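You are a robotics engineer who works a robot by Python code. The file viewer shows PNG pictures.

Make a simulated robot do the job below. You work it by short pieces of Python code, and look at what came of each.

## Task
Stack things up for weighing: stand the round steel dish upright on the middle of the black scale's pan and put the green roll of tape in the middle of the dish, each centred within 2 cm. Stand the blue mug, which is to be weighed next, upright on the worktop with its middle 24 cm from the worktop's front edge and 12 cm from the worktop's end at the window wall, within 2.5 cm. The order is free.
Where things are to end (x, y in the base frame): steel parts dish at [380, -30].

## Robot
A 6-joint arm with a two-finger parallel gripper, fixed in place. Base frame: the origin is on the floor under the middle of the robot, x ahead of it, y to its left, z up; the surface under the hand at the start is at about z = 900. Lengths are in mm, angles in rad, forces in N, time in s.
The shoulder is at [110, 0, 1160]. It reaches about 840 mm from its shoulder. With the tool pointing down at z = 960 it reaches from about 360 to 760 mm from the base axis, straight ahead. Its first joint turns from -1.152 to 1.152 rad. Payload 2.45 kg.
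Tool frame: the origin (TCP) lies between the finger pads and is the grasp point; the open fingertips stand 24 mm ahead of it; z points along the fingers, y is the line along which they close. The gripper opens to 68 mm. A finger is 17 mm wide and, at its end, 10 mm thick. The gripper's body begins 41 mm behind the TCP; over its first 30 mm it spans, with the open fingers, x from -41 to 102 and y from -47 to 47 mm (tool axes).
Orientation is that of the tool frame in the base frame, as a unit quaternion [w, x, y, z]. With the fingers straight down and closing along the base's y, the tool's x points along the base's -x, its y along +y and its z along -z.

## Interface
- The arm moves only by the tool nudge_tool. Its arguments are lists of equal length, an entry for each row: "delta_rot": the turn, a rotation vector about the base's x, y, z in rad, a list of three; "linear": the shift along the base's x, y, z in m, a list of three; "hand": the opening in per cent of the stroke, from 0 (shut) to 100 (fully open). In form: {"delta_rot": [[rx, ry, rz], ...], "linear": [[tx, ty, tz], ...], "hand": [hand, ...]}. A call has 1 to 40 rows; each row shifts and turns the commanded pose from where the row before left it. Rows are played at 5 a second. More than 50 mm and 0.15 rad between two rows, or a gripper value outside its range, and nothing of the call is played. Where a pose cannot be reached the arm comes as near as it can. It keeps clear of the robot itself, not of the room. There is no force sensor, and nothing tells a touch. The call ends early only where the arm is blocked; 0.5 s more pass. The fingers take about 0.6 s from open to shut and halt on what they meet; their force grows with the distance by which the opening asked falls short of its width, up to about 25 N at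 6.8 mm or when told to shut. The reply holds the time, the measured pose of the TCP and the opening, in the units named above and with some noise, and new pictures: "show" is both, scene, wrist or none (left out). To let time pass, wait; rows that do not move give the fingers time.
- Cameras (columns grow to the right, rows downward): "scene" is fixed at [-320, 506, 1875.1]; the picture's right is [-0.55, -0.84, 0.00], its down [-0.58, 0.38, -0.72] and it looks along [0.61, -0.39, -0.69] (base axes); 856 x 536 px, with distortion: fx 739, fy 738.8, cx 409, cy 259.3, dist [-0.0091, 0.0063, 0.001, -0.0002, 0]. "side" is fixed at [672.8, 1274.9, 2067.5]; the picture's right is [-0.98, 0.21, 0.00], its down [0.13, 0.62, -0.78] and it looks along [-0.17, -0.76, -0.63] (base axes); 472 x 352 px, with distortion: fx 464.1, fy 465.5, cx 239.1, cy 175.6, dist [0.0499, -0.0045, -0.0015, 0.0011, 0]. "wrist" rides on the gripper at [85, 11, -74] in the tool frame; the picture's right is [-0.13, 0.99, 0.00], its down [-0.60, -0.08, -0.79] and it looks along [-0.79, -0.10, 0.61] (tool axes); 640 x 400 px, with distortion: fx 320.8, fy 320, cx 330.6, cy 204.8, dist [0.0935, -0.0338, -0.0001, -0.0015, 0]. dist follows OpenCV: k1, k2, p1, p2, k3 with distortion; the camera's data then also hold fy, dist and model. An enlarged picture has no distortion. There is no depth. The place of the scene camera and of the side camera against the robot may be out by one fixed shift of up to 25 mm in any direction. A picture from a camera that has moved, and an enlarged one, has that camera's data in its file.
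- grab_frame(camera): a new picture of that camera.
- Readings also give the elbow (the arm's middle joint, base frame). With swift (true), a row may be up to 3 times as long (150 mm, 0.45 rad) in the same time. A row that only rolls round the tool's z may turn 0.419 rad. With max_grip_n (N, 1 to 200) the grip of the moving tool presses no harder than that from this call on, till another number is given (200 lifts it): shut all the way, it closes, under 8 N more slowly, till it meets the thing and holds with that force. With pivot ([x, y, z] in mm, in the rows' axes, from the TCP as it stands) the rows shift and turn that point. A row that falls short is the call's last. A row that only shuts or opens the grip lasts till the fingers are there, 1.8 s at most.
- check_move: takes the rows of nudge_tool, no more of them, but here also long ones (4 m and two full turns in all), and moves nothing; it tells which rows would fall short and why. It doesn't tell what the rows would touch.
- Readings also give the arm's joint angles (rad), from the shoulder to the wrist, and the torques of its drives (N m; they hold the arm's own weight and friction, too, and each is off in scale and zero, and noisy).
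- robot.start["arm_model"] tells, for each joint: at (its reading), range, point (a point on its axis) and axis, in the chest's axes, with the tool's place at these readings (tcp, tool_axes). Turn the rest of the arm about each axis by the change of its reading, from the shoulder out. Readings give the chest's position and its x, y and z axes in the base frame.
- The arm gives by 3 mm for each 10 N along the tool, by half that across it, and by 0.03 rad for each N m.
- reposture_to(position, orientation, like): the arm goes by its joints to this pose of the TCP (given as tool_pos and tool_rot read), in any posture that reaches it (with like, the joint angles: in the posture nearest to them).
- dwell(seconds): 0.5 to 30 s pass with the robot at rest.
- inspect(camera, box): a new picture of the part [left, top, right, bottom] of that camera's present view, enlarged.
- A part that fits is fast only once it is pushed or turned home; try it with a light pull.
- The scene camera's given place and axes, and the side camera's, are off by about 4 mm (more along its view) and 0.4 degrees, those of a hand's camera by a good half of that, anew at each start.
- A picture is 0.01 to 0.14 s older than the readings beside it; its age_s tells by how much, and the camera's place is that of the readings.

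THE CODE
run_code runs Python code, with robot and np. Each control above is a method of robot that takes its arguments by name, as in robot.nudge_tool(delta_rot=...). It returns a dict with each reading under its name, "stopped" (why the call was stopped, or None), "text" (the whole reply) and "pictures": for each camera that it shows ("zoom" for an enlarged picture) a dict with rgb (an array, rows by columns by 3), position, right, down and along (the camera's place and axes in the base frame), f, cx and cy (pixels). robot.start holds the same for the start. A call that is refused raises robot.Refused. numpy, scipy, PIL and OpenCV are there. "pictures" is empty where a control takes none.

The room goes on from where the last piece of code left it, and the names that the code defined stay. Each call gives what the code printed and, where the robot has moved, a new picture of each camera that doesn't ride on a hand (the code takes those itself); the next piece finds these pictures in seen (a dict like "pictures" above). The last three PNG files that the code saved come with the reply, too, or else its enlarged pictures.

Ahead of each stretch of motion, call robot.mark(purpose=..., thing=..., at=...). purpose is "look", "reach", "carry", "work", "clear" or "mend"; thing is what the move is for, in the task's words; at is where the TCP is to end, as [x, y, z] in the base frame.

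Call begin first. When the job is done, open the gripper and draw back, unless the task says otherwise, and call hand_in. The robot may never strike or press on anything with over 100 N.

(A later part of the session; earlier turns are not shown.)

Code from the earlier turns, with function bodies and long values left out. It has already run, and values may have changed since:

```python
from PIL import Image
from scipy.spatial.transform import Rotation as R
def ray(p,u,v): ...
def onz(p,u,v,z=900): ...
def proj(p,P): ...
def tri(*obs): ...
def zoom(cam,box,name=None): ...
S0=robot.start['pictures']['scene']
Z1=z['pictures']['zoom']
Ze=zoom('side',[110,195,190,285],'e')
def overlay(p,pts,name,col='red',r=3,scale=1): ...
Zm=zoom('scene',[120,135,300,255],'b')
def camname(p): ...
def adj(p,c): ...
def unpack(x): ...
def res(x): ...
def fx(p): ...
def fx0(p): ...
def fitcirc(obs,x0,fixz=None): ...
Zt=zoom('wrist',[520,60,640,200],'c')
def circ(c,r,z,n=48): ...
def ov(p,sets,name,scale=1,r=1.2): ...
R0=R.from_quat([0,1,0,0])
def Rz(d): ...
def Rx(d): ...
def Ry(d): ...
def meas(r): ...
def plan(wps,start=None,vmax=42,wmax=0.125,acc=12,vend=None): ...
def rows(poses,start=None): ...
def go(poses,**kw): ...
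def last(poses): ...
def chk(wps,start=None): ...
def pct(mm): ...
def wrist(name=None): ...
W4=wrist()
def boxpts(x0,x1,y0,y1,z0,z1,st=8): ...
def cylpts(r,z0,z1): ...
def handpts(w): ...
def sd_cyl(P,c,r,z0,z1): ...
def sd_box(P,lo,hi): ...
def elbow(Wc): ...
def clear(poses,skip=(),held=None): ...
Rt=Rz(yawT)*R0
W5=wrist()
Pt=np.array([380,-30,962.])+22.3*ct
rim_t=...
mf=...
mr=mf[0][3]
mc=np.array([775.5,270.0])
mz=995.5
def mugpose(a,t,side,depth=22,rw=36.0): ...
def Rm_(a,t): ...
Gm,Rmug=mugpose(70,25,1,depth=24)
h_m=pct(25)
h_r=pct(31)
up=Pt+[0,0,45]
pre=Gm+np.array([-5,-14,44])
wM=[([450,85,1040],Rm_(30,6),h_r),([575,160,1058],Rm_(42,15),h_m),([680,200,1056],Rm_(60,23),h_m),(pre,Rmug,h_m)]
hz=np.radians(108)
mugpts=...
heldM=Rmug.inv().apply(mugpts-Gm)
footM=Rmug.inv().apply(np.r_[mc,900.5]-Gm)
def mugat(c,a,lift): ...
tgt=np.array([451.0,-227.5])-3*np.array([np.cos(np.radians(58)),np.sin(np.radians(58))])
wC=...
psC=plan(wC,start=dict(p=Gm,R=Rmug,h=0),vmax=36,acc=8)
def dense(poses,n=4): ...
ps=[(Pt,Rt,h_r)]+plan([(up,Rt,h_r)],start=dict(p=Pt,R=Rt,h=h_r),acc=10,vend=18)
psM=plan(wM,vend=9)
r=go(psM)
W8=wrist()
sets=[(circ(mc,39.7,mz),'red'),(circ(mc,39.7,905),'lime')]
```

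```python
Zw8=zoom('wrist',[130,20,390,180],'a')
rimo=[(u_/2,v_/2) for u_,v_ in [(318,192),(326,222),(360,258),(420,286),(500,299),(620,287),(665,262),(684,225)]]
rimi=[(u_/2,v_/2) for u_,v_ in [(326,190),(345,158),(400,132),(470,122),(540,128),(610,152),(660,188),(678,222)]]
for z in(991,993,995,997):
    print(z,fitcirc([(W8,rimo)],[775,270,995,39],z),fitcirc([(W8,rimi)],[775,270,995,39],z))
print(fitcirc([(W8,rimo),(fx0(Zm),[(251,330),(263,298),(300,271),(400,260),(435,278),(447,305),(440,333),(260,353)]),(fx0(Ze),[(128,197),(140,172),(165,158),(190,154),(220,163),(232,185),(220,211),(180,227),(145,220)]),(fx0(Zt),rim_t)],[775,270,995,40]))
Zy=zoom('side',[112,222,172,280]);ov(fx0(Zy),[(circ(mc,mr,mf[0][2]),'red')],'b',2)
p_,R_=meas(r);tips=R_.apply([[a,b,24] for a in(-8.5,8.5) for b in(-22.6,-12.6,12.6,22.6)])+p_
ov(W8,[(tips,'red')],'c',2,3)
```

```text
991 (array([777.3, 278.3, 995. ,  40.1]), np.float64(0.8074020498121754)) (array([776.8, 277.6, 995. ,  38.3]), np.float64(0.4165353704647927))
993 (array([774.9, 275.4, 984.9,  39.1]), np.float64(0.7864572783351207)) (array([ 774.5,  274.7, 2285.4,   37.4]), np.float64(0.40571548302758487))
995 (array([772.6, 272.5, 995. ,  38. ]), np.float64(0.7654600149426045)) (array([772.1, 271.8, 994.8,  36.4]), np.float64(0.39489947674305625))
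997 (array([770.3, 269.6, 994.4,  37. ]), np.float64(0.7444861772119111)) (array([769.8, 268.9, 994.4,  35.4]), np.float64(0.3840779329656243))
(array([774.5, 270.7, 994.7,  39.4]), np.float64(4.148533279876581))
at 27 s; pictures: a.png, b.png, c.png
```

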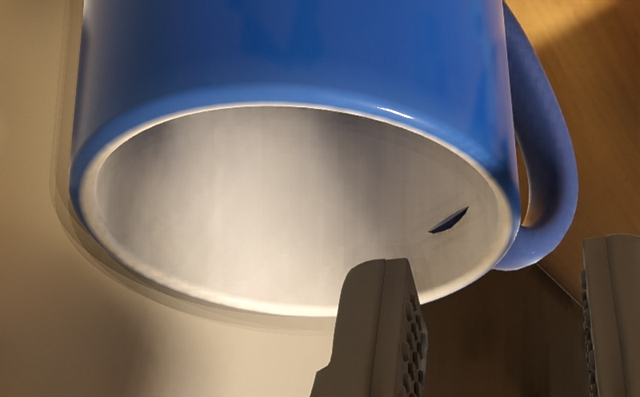

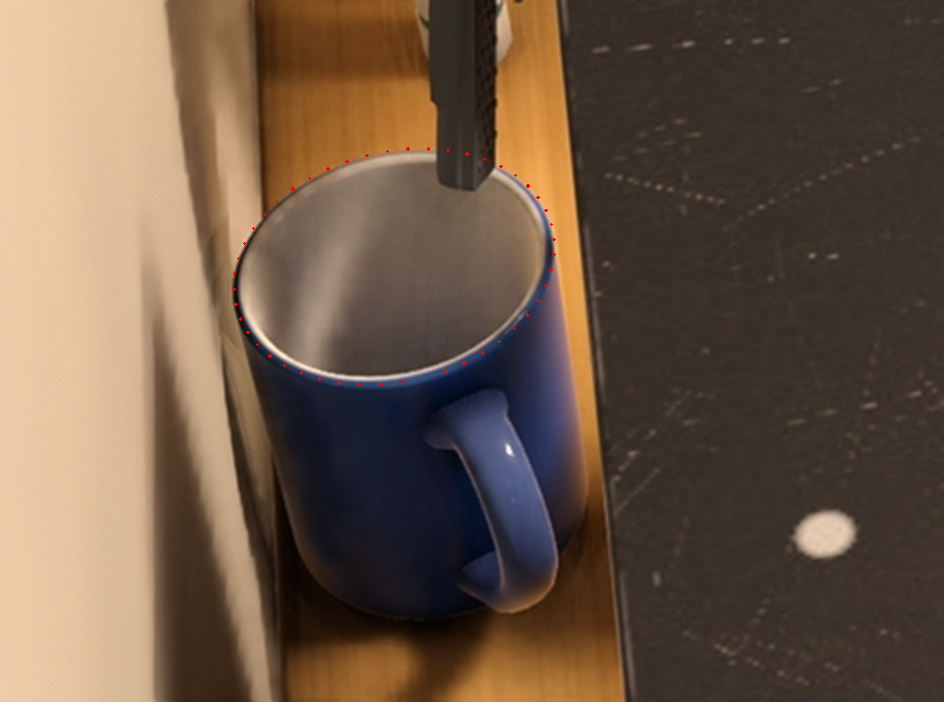

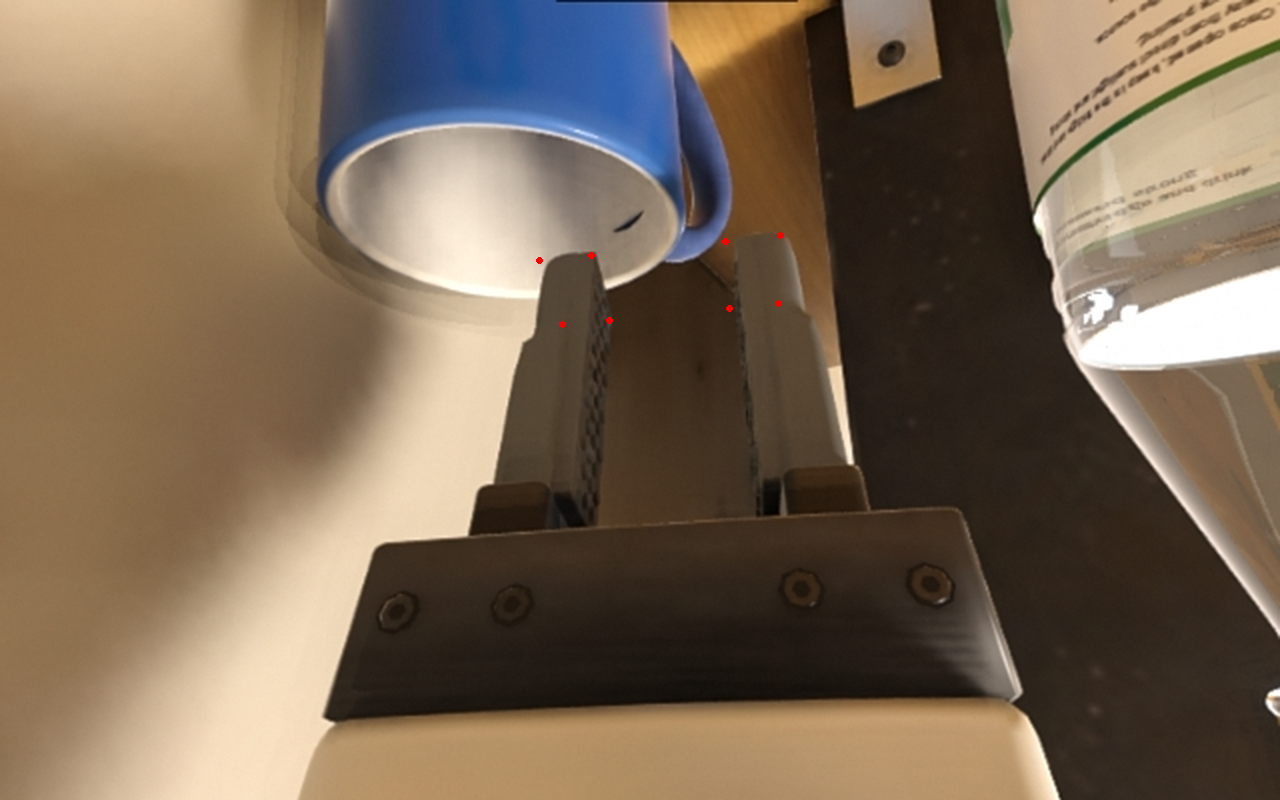

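```python
mc=np.array([775.0,271.6]);mz=995.0
Gm,Rmug=mugpose(70,25,1,depth=24,rw=35.8)
Gc=Gm+[0.8,0,0]
robot.mark(purpose='reach',thing='blue mug',at=Gc.round().tolist())
ps=plan([(Gc+[-1,-4,19],Rmug,h_m),(Gc,Rmug,pct(22))],acc=8,vend=6)+[(Gc,Rmug,0)]
r=go(ps)
W9=wrist()
ov(W9,[(circ(mc,38.7,mz),'red')],'a',2)
Zy=zoom('side',[112,222,172,280]);ov(fx0(Zy),[(circ(mf[0][:2],mr,mf[0][2]),'red'),(circ(mf[0][:2],mr,905),'lime')],'b',2)
```

```text
stopped None t 28.4 pos [741.1 278.4 992.5] err [ 0.5 -1.2 -0.3] rot err deg [-0.1 -0.2  0.1] grip 7.3 q [-0.333, 1.22, 0.0, 0.696, 0.405, 0.977, -1.079] tau [-0.24, -15.27, 0.44, -5.49, 0.16, -0.06, 0.03]
at 28 s; pictures: scene, side, a.png, b.png
```

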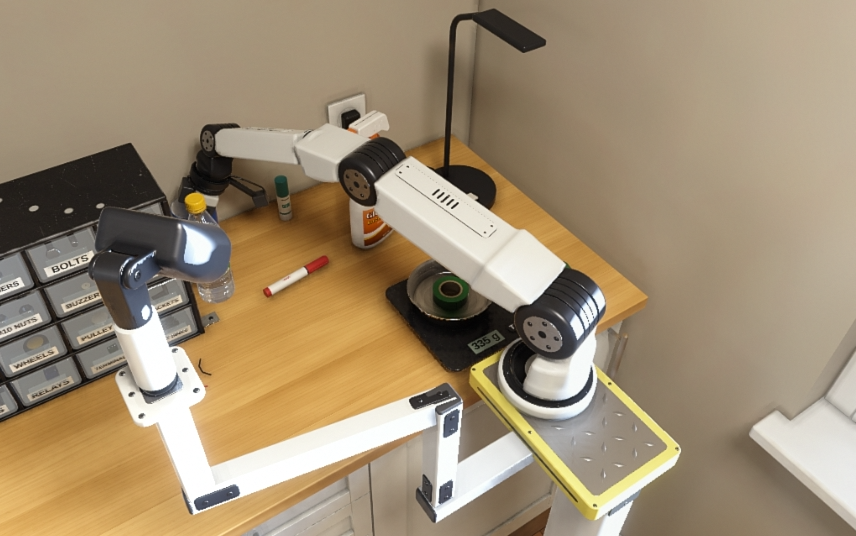

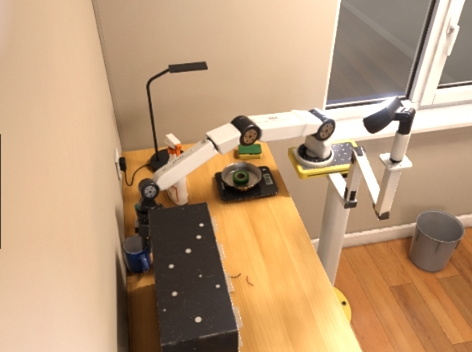

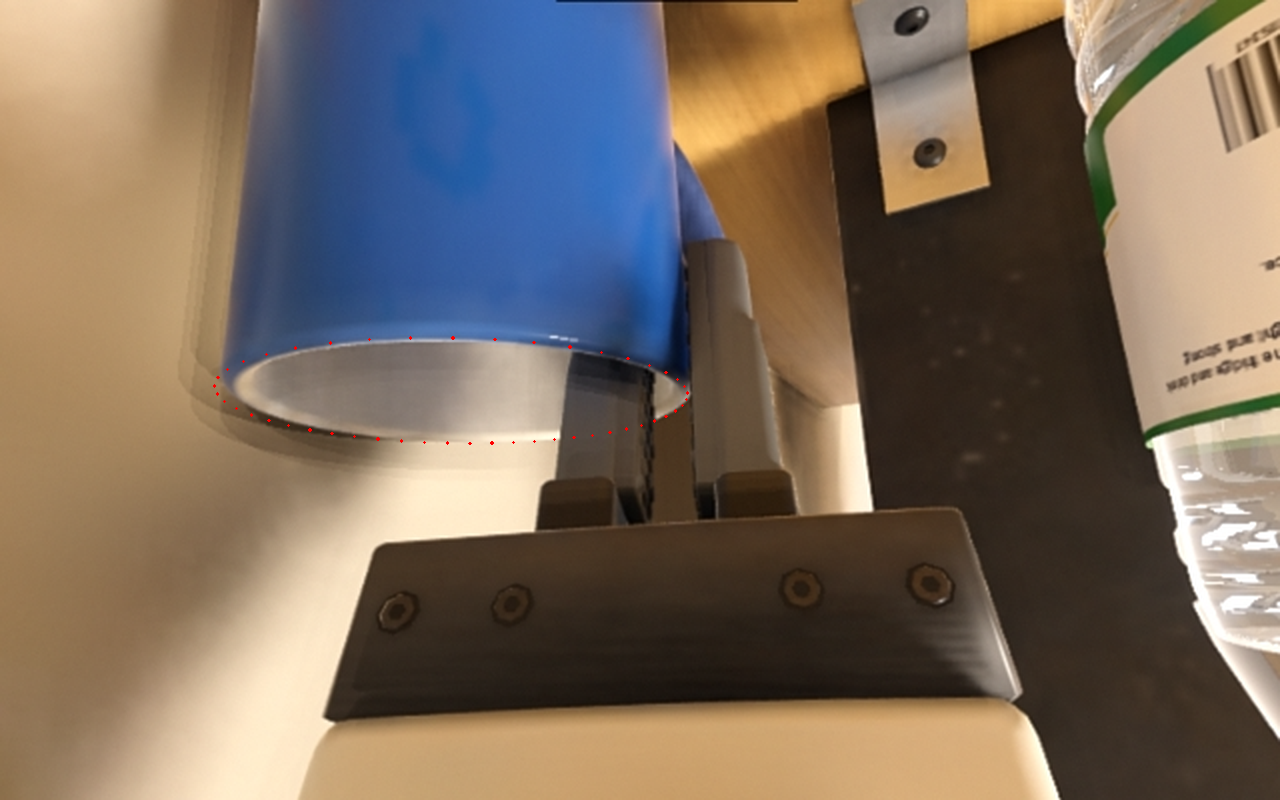

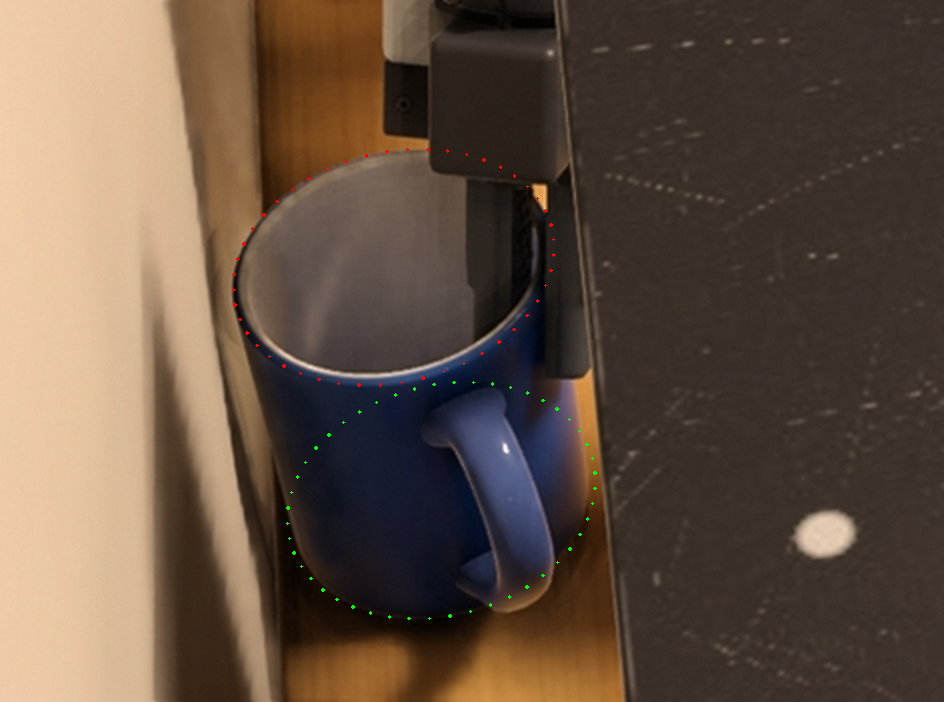

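```python
pg,Rg=meas(r)
mugpts=np.concatenate([circ(mc,39.5,z,32) for z in(900.5,925,950,975,996)]+[[[mc[0]+rr*np.cos(hz)+s*np.sin(hz),mc[1]+rr*np.sin(hz)-s*np.cos(hz),z] for rr in(50,65,80) for s in(-8,8) for z in(915,940,965,988)]])
heldM=Rmug.inv().apply(mugpts-pg);footM=Rmug.inv().apply(np.r_[mc,900.5]-pg)
wC=[mugat(mc+[-6,-12],69,22),mugat((722,186),58,52),mugat((600,134),42,82),mugat((490,82),34,94),mugat((455,-40),28,94),mugat((449,-195),21,68),mugat(tgt,20,12)]
psC=plan(wC,vmax=36,acc=8,vend=7)
print(len(psC),clear(dense(psC),skip=('mug',),held=heldM))
Pm=mugat(tgt,20,0)
robot.mark(purpose='carry',thing='blue mug',at=Pm[0].round().tolist())
r=go(psC)
W10=wrist()
sets=[(circ(tgt,38.7,995+12),'red'),(circ(tgt,38.7,905+12),'lime')]
ov(W10,sets,'a',2)
Zy=zoom('side',[185,115,265,185]);ov(fx0(Zy),sets,'b',2)
Zx=zoom('scene',[430,130,610,290]);ov(fx0(Zx),sets,'c')
```

```text
25 {'wall': (3, 'held', (739, 277, 997)), 'cabinet': (22, 'held', (738, 274, 1003)), 'bottle': (25, 'body', (723, 245, 1026)), 'dish': (28, 'held', (432, -101, 1078)), 'spray': (29, 'cam', (663, 185, 1053)), 'glue': (41, 'held', (677, 193, 1049)), 'scale': (47, 'held', (432, -196, 1011)), 'sponge': (53, 'held', (432, -198, 1007)), 'lamp': (61, 'held', (432, -193, 1019)), 'endwall': (70, 'fore', (432, -199, 1004))}
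stopped None t 33.8 pos [ 434.1 -201.7 1003.8] err [ 1.3 -2.  -0.7] rot err deg [0.1 0.2 0.2] grip 7.2 q [0.73, 0.367, 0.0, 2.239, 0.902, 0.494, -1.878] tau [-0.2, -9.03, 0.39, -4.66, 0.1, 0.06, -0.03]
at 34 s; pictures: scene, side, a.png, b.png, c.png
```

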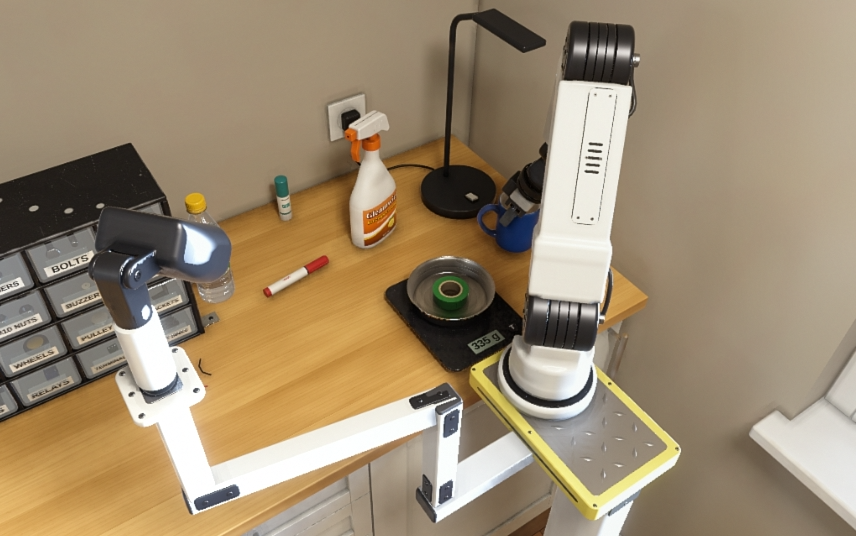

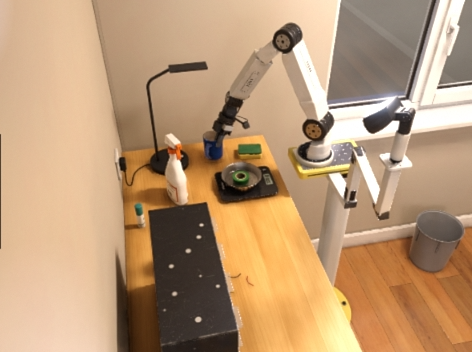

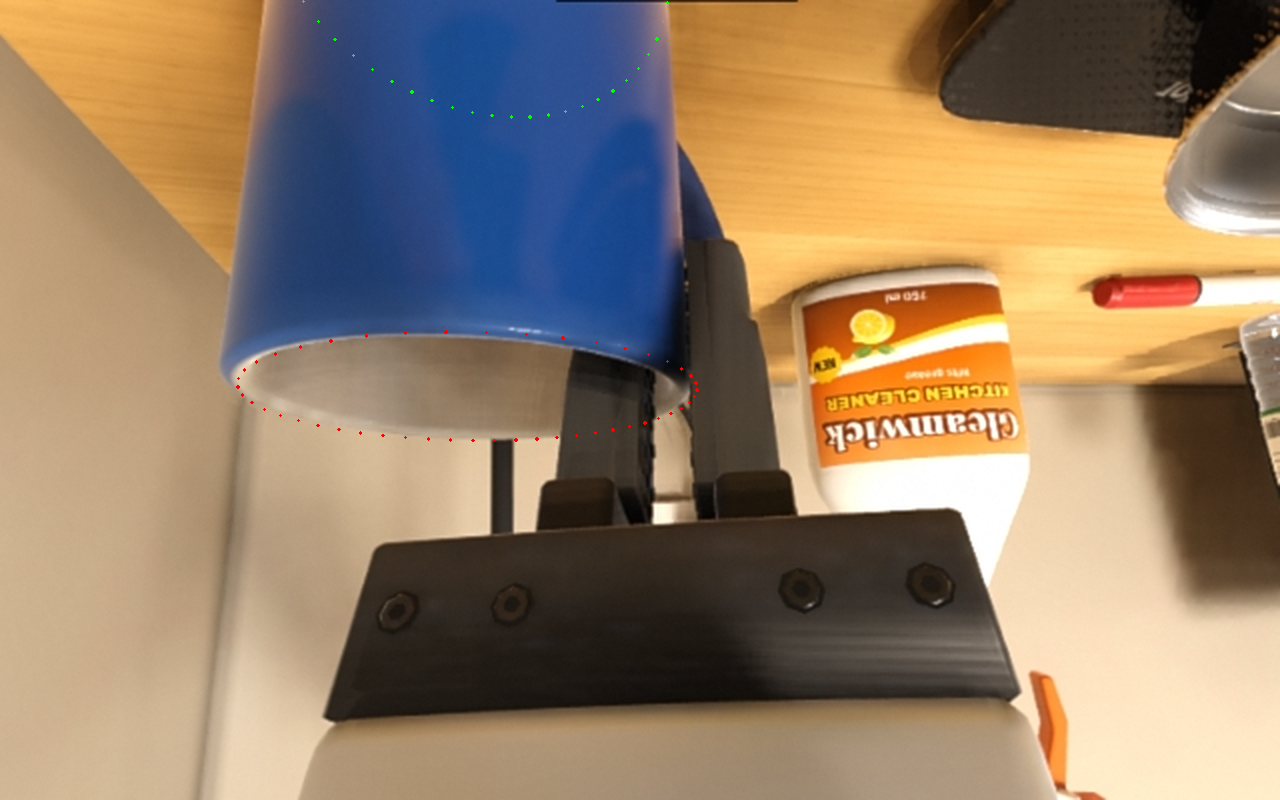

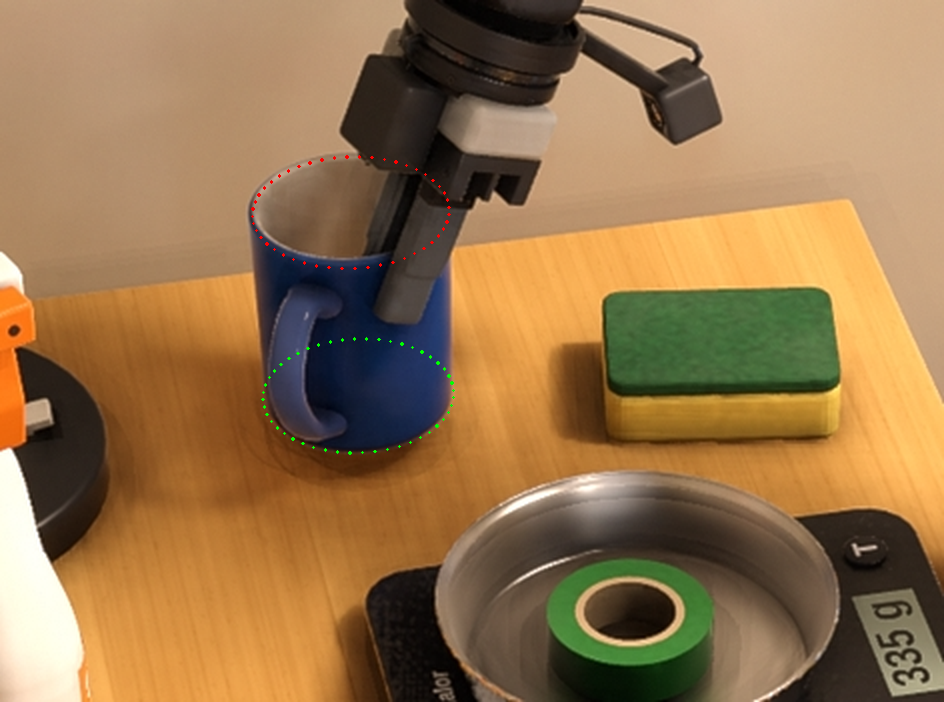

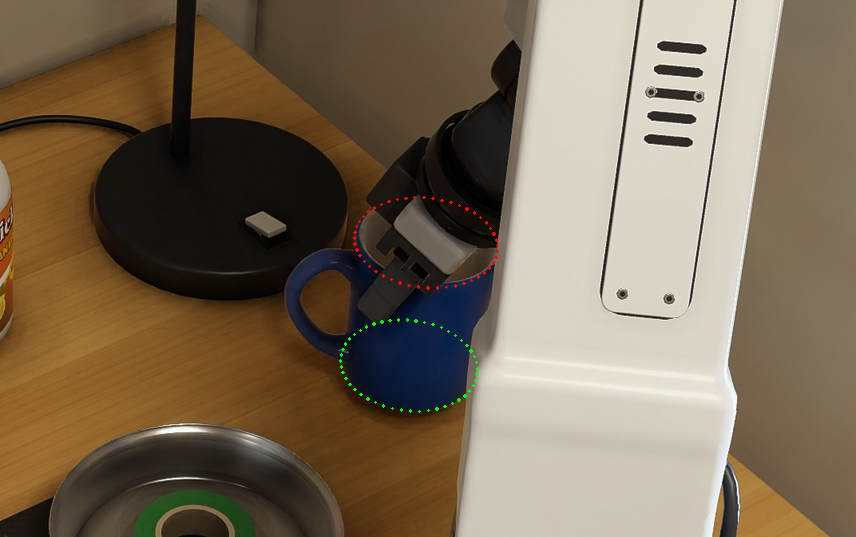

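```python
Pm=(Pm[0]+[0,3,0.2],Pm[1],0)
robot.mark(purpose='carry',thing='blue mug',at=Pm[0].round().tolist())
r=go(plan([Pm],acc=4))
W11=wrist()
sets=[(circ(tgt,38.7,995),'red'),(circ(tgt,38.7,905),'lime')]
ov(W11,sets,'a',1.5)
Zy=zoom('side',[185,115,265,185]);ov(fx0(Zy),sets,'b',2)
```

```text
stopped None t 34.7 pos [ 431.6 -197.4  994.1] err [-1.2 -0.7  1.4] rot err deg [-0.1  0.1  0.1] grip 7.2 q [0.723, 0.393, 0.0, 2.251, 0.967, 0.464, -1.944] tau [-0.62, -8.81, 0.32, -3.2, 0.2, 0.12, -0.03]
at 35 s; pictures: scene, side, a.png, b.png
```

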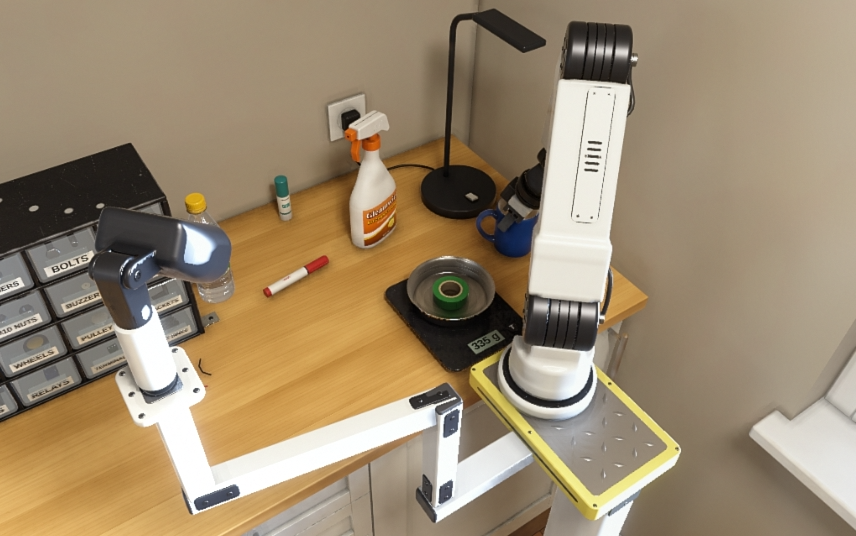

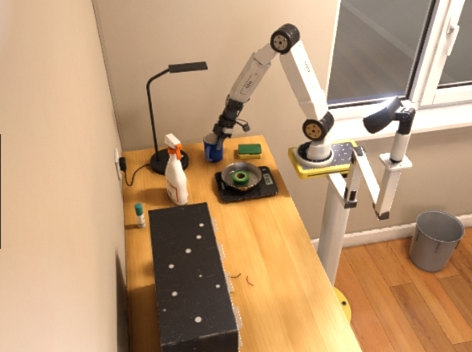

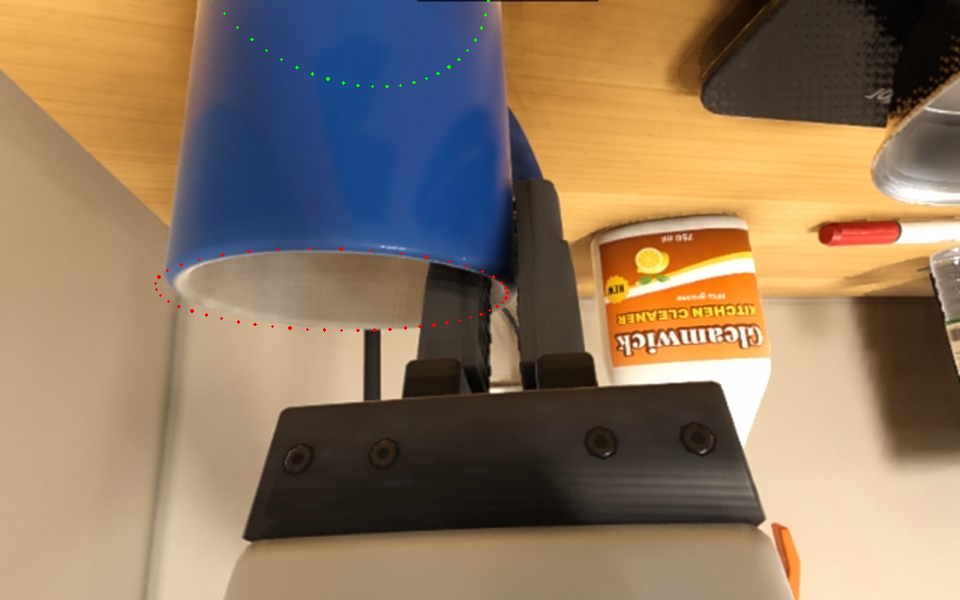

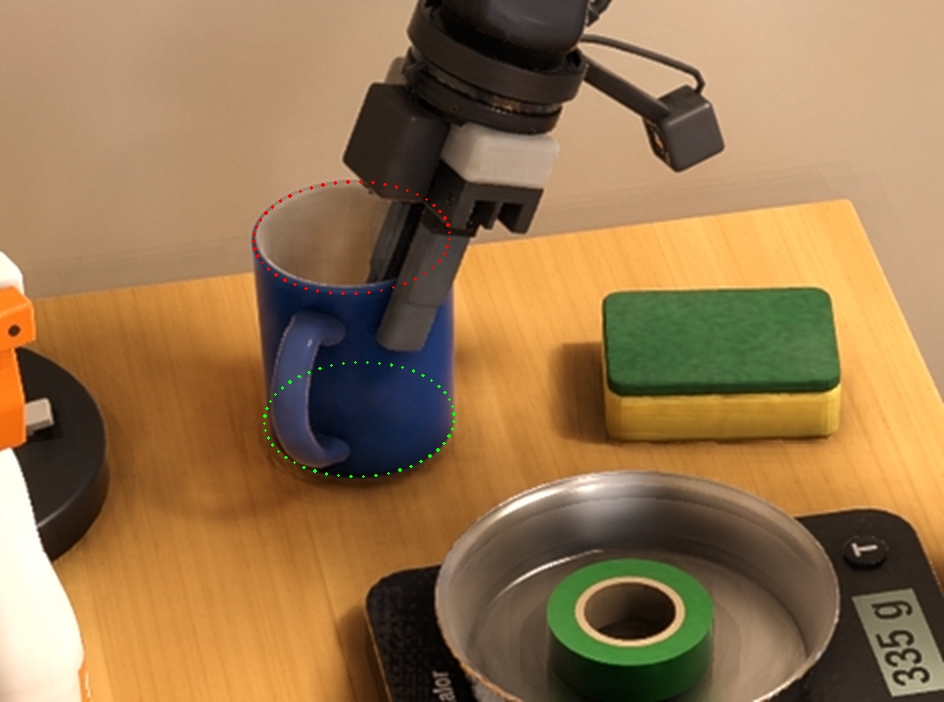

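```python
Rp=Pm[1];zp=Rp.apply([0,0,1])
p0=Pm[0]-[0,0,1.0]
end=p0+[-38,0,115]
ret=plan([(p0+[-10,-4,42],Rp,h_m),(end,Rp,100)],start=dict(p=p0,R=Rp,h=h_m),acc=9)
ps=[(p0,Rp,0),(p0,Rp,h_m)]+ret
print(clear(dense(ret),skip=('mug',)),[(p[0].round(),round(p[2])) for p in ret])
c_=robot.check_move(**rows(ps))['text'];print(c_)
if 'every row is in reach' in c_:
    robot.mark(purpose='clear',thing='blue mug',at=end.round().tolist())
    r=go(ps)
    Zy2=zoom('side',[185,115,285,205],'a')
    Zx2=zoom('scene',[380,170,560,380],'b')
    W12=wrist('c')
```

```text
{'endwall': (69, 'fore', (417, -200, 1050)), 'sponge': (70, 'cam', (431, -197, 997)), 'lamp': (78, 'fore', (403, -199, 1087)), 'dish': (78, 'fing', (431, -197, 997)), 'scale': (82, 'fing', (431, -197, 997)), 'spray': (177, 'body', (431, -197, 997)), 'wall': (357, 'body', (431, -197, 997)), 'glue': (407, 'fing', (431, -197, 997)), 'bottle': (471, 'body', (431, -197, 997)), 'cabinet': (520, 'fing', (394, -196, 1106))} [(array([ 432., -198.,  998.]), 37), (array([ 428., -199., 1012.]), 37), (array([ 422., -201., 1035.]), 37), (array([ 412., -200., 1066.]), 51), (array([ 404., -199., 1088.]), 74), (array([ 397., -198., 1101.]), 92), (array([ 395., -197., 1107.]), 100)]
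every row is in reach
stopped None t 37.0 pos [ 394.6 -197.1 1106.1] err [-0.2 -0.4 -0.6] rot err deg [ 0.1 -0.3 -0.1] grip 67.8 q [0.808, 0.021, 0.0, 2.29, 0.618, 0.742, -1.6] tau [-0.25, -6.01, 0.28, -4.48, 0.14, 0.05, 0.0]
at 37 s; pictures: scene, side, a.png, b.png, c.png
```

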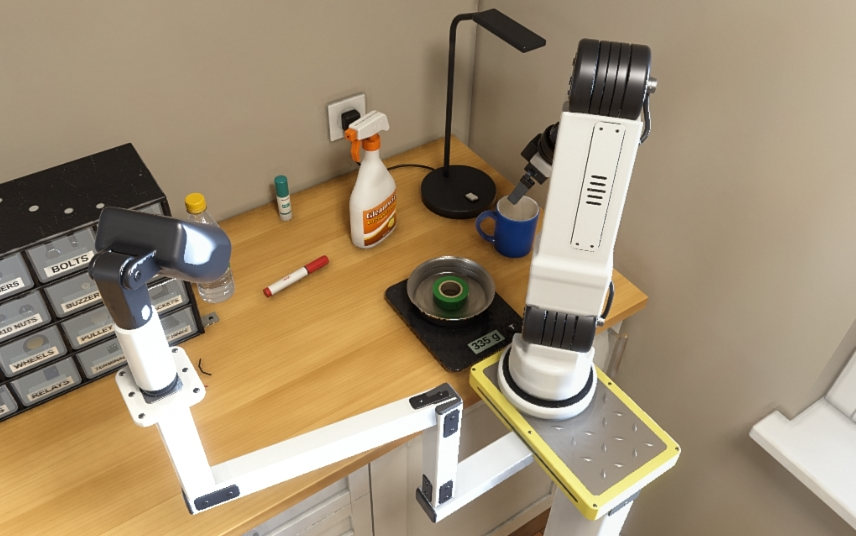

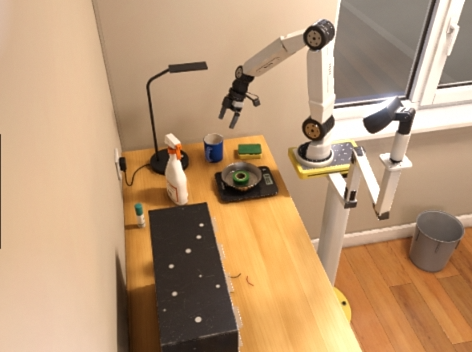

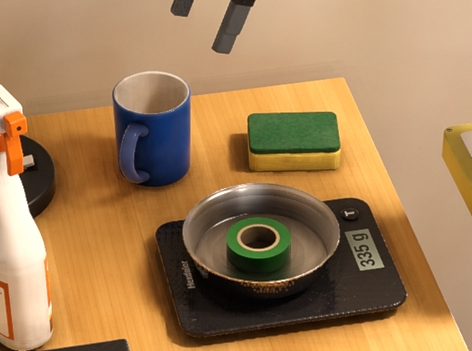

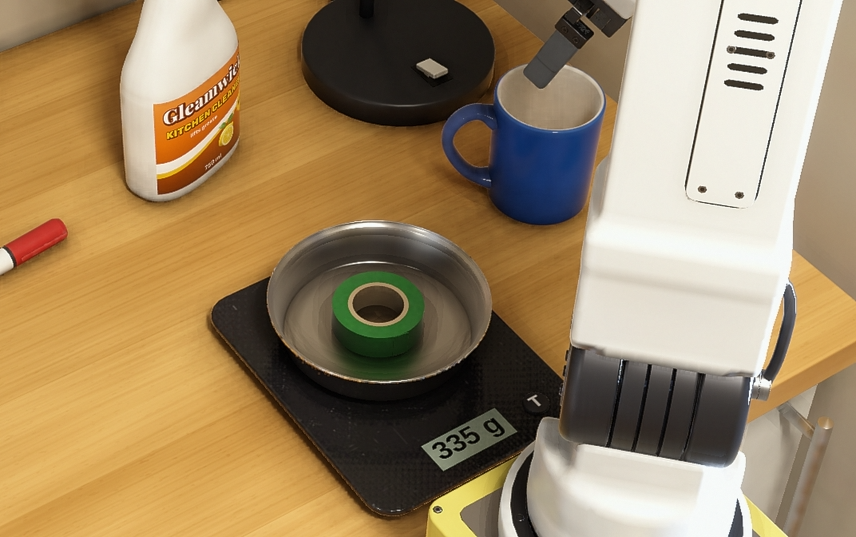

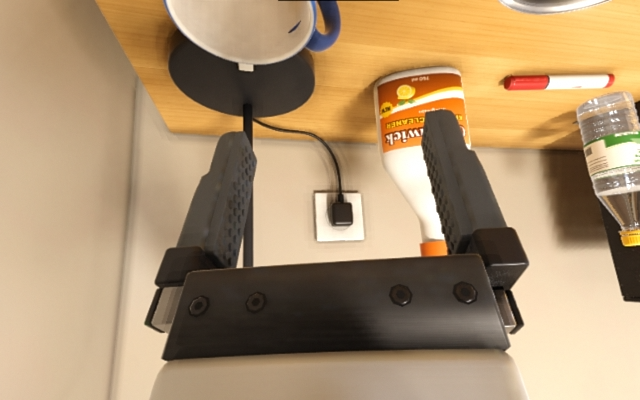

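```python
sx,sy=fx0(Zx2),fx0(Zy2)
m=fitcirc([(sx,[(495,93),(505,73),(580,71),(600,88),(605,104),(590,124),(555,132),(515,120)]),(sy,[(113,93),(125,78),(152,71),(180,78),(190,92),(180,108),(152,116),(122,108)])],[450,-228,995,39]);print('mug',m,'from front',m[0][0]-211,'from end',m[0][1]+347.5)
d=fitcirc([(sx,[(267,295),(285,255),(325,229),(375,220),(430,230),(475,260),(493,303),(478,345),(435,376),(385,384),(325,372),(281,336)]),(sy,[(183,232),(200,202),(230,187),(260,183),(300,190),(330,208),(340,232),(325,262),(295,279),(262,283),(220,274),(192,254)])],[380,-30,958,75]);print('dish',d)
print('tape',tri((sx,378,304),(sy,258,237)))
df=np.abs(seen['scene']['rgb'].astype(int)-S0['rgb']).max(2)
Image.fromarray(np.clip(df*3,0,255).astype('uint8')).save('c.png')
```

```text
mug (array([ 448.4, -226.5,  996. ,   39.1]), np.float64(1.4123084328779925)) from front 237.39511609024197 from end 120.95062796753987
dish (array([377.5, -29.6, 959.6,  75.1]), np.float64(1.165502973056661))
tape (array([380.7, -30.8, 951.5]), [0.4, 0.4])
at 37 s; pictures: c.png
```

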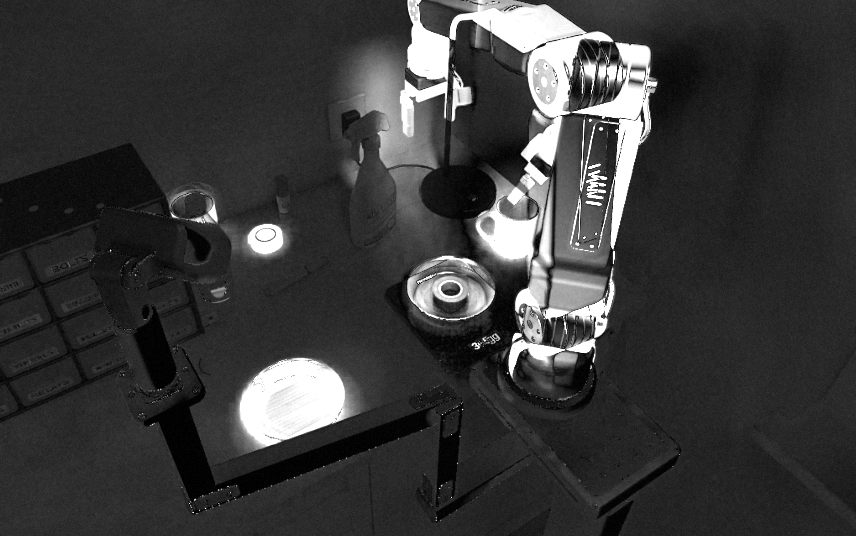

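Request:
hand_in()

```text
Handed in.
```

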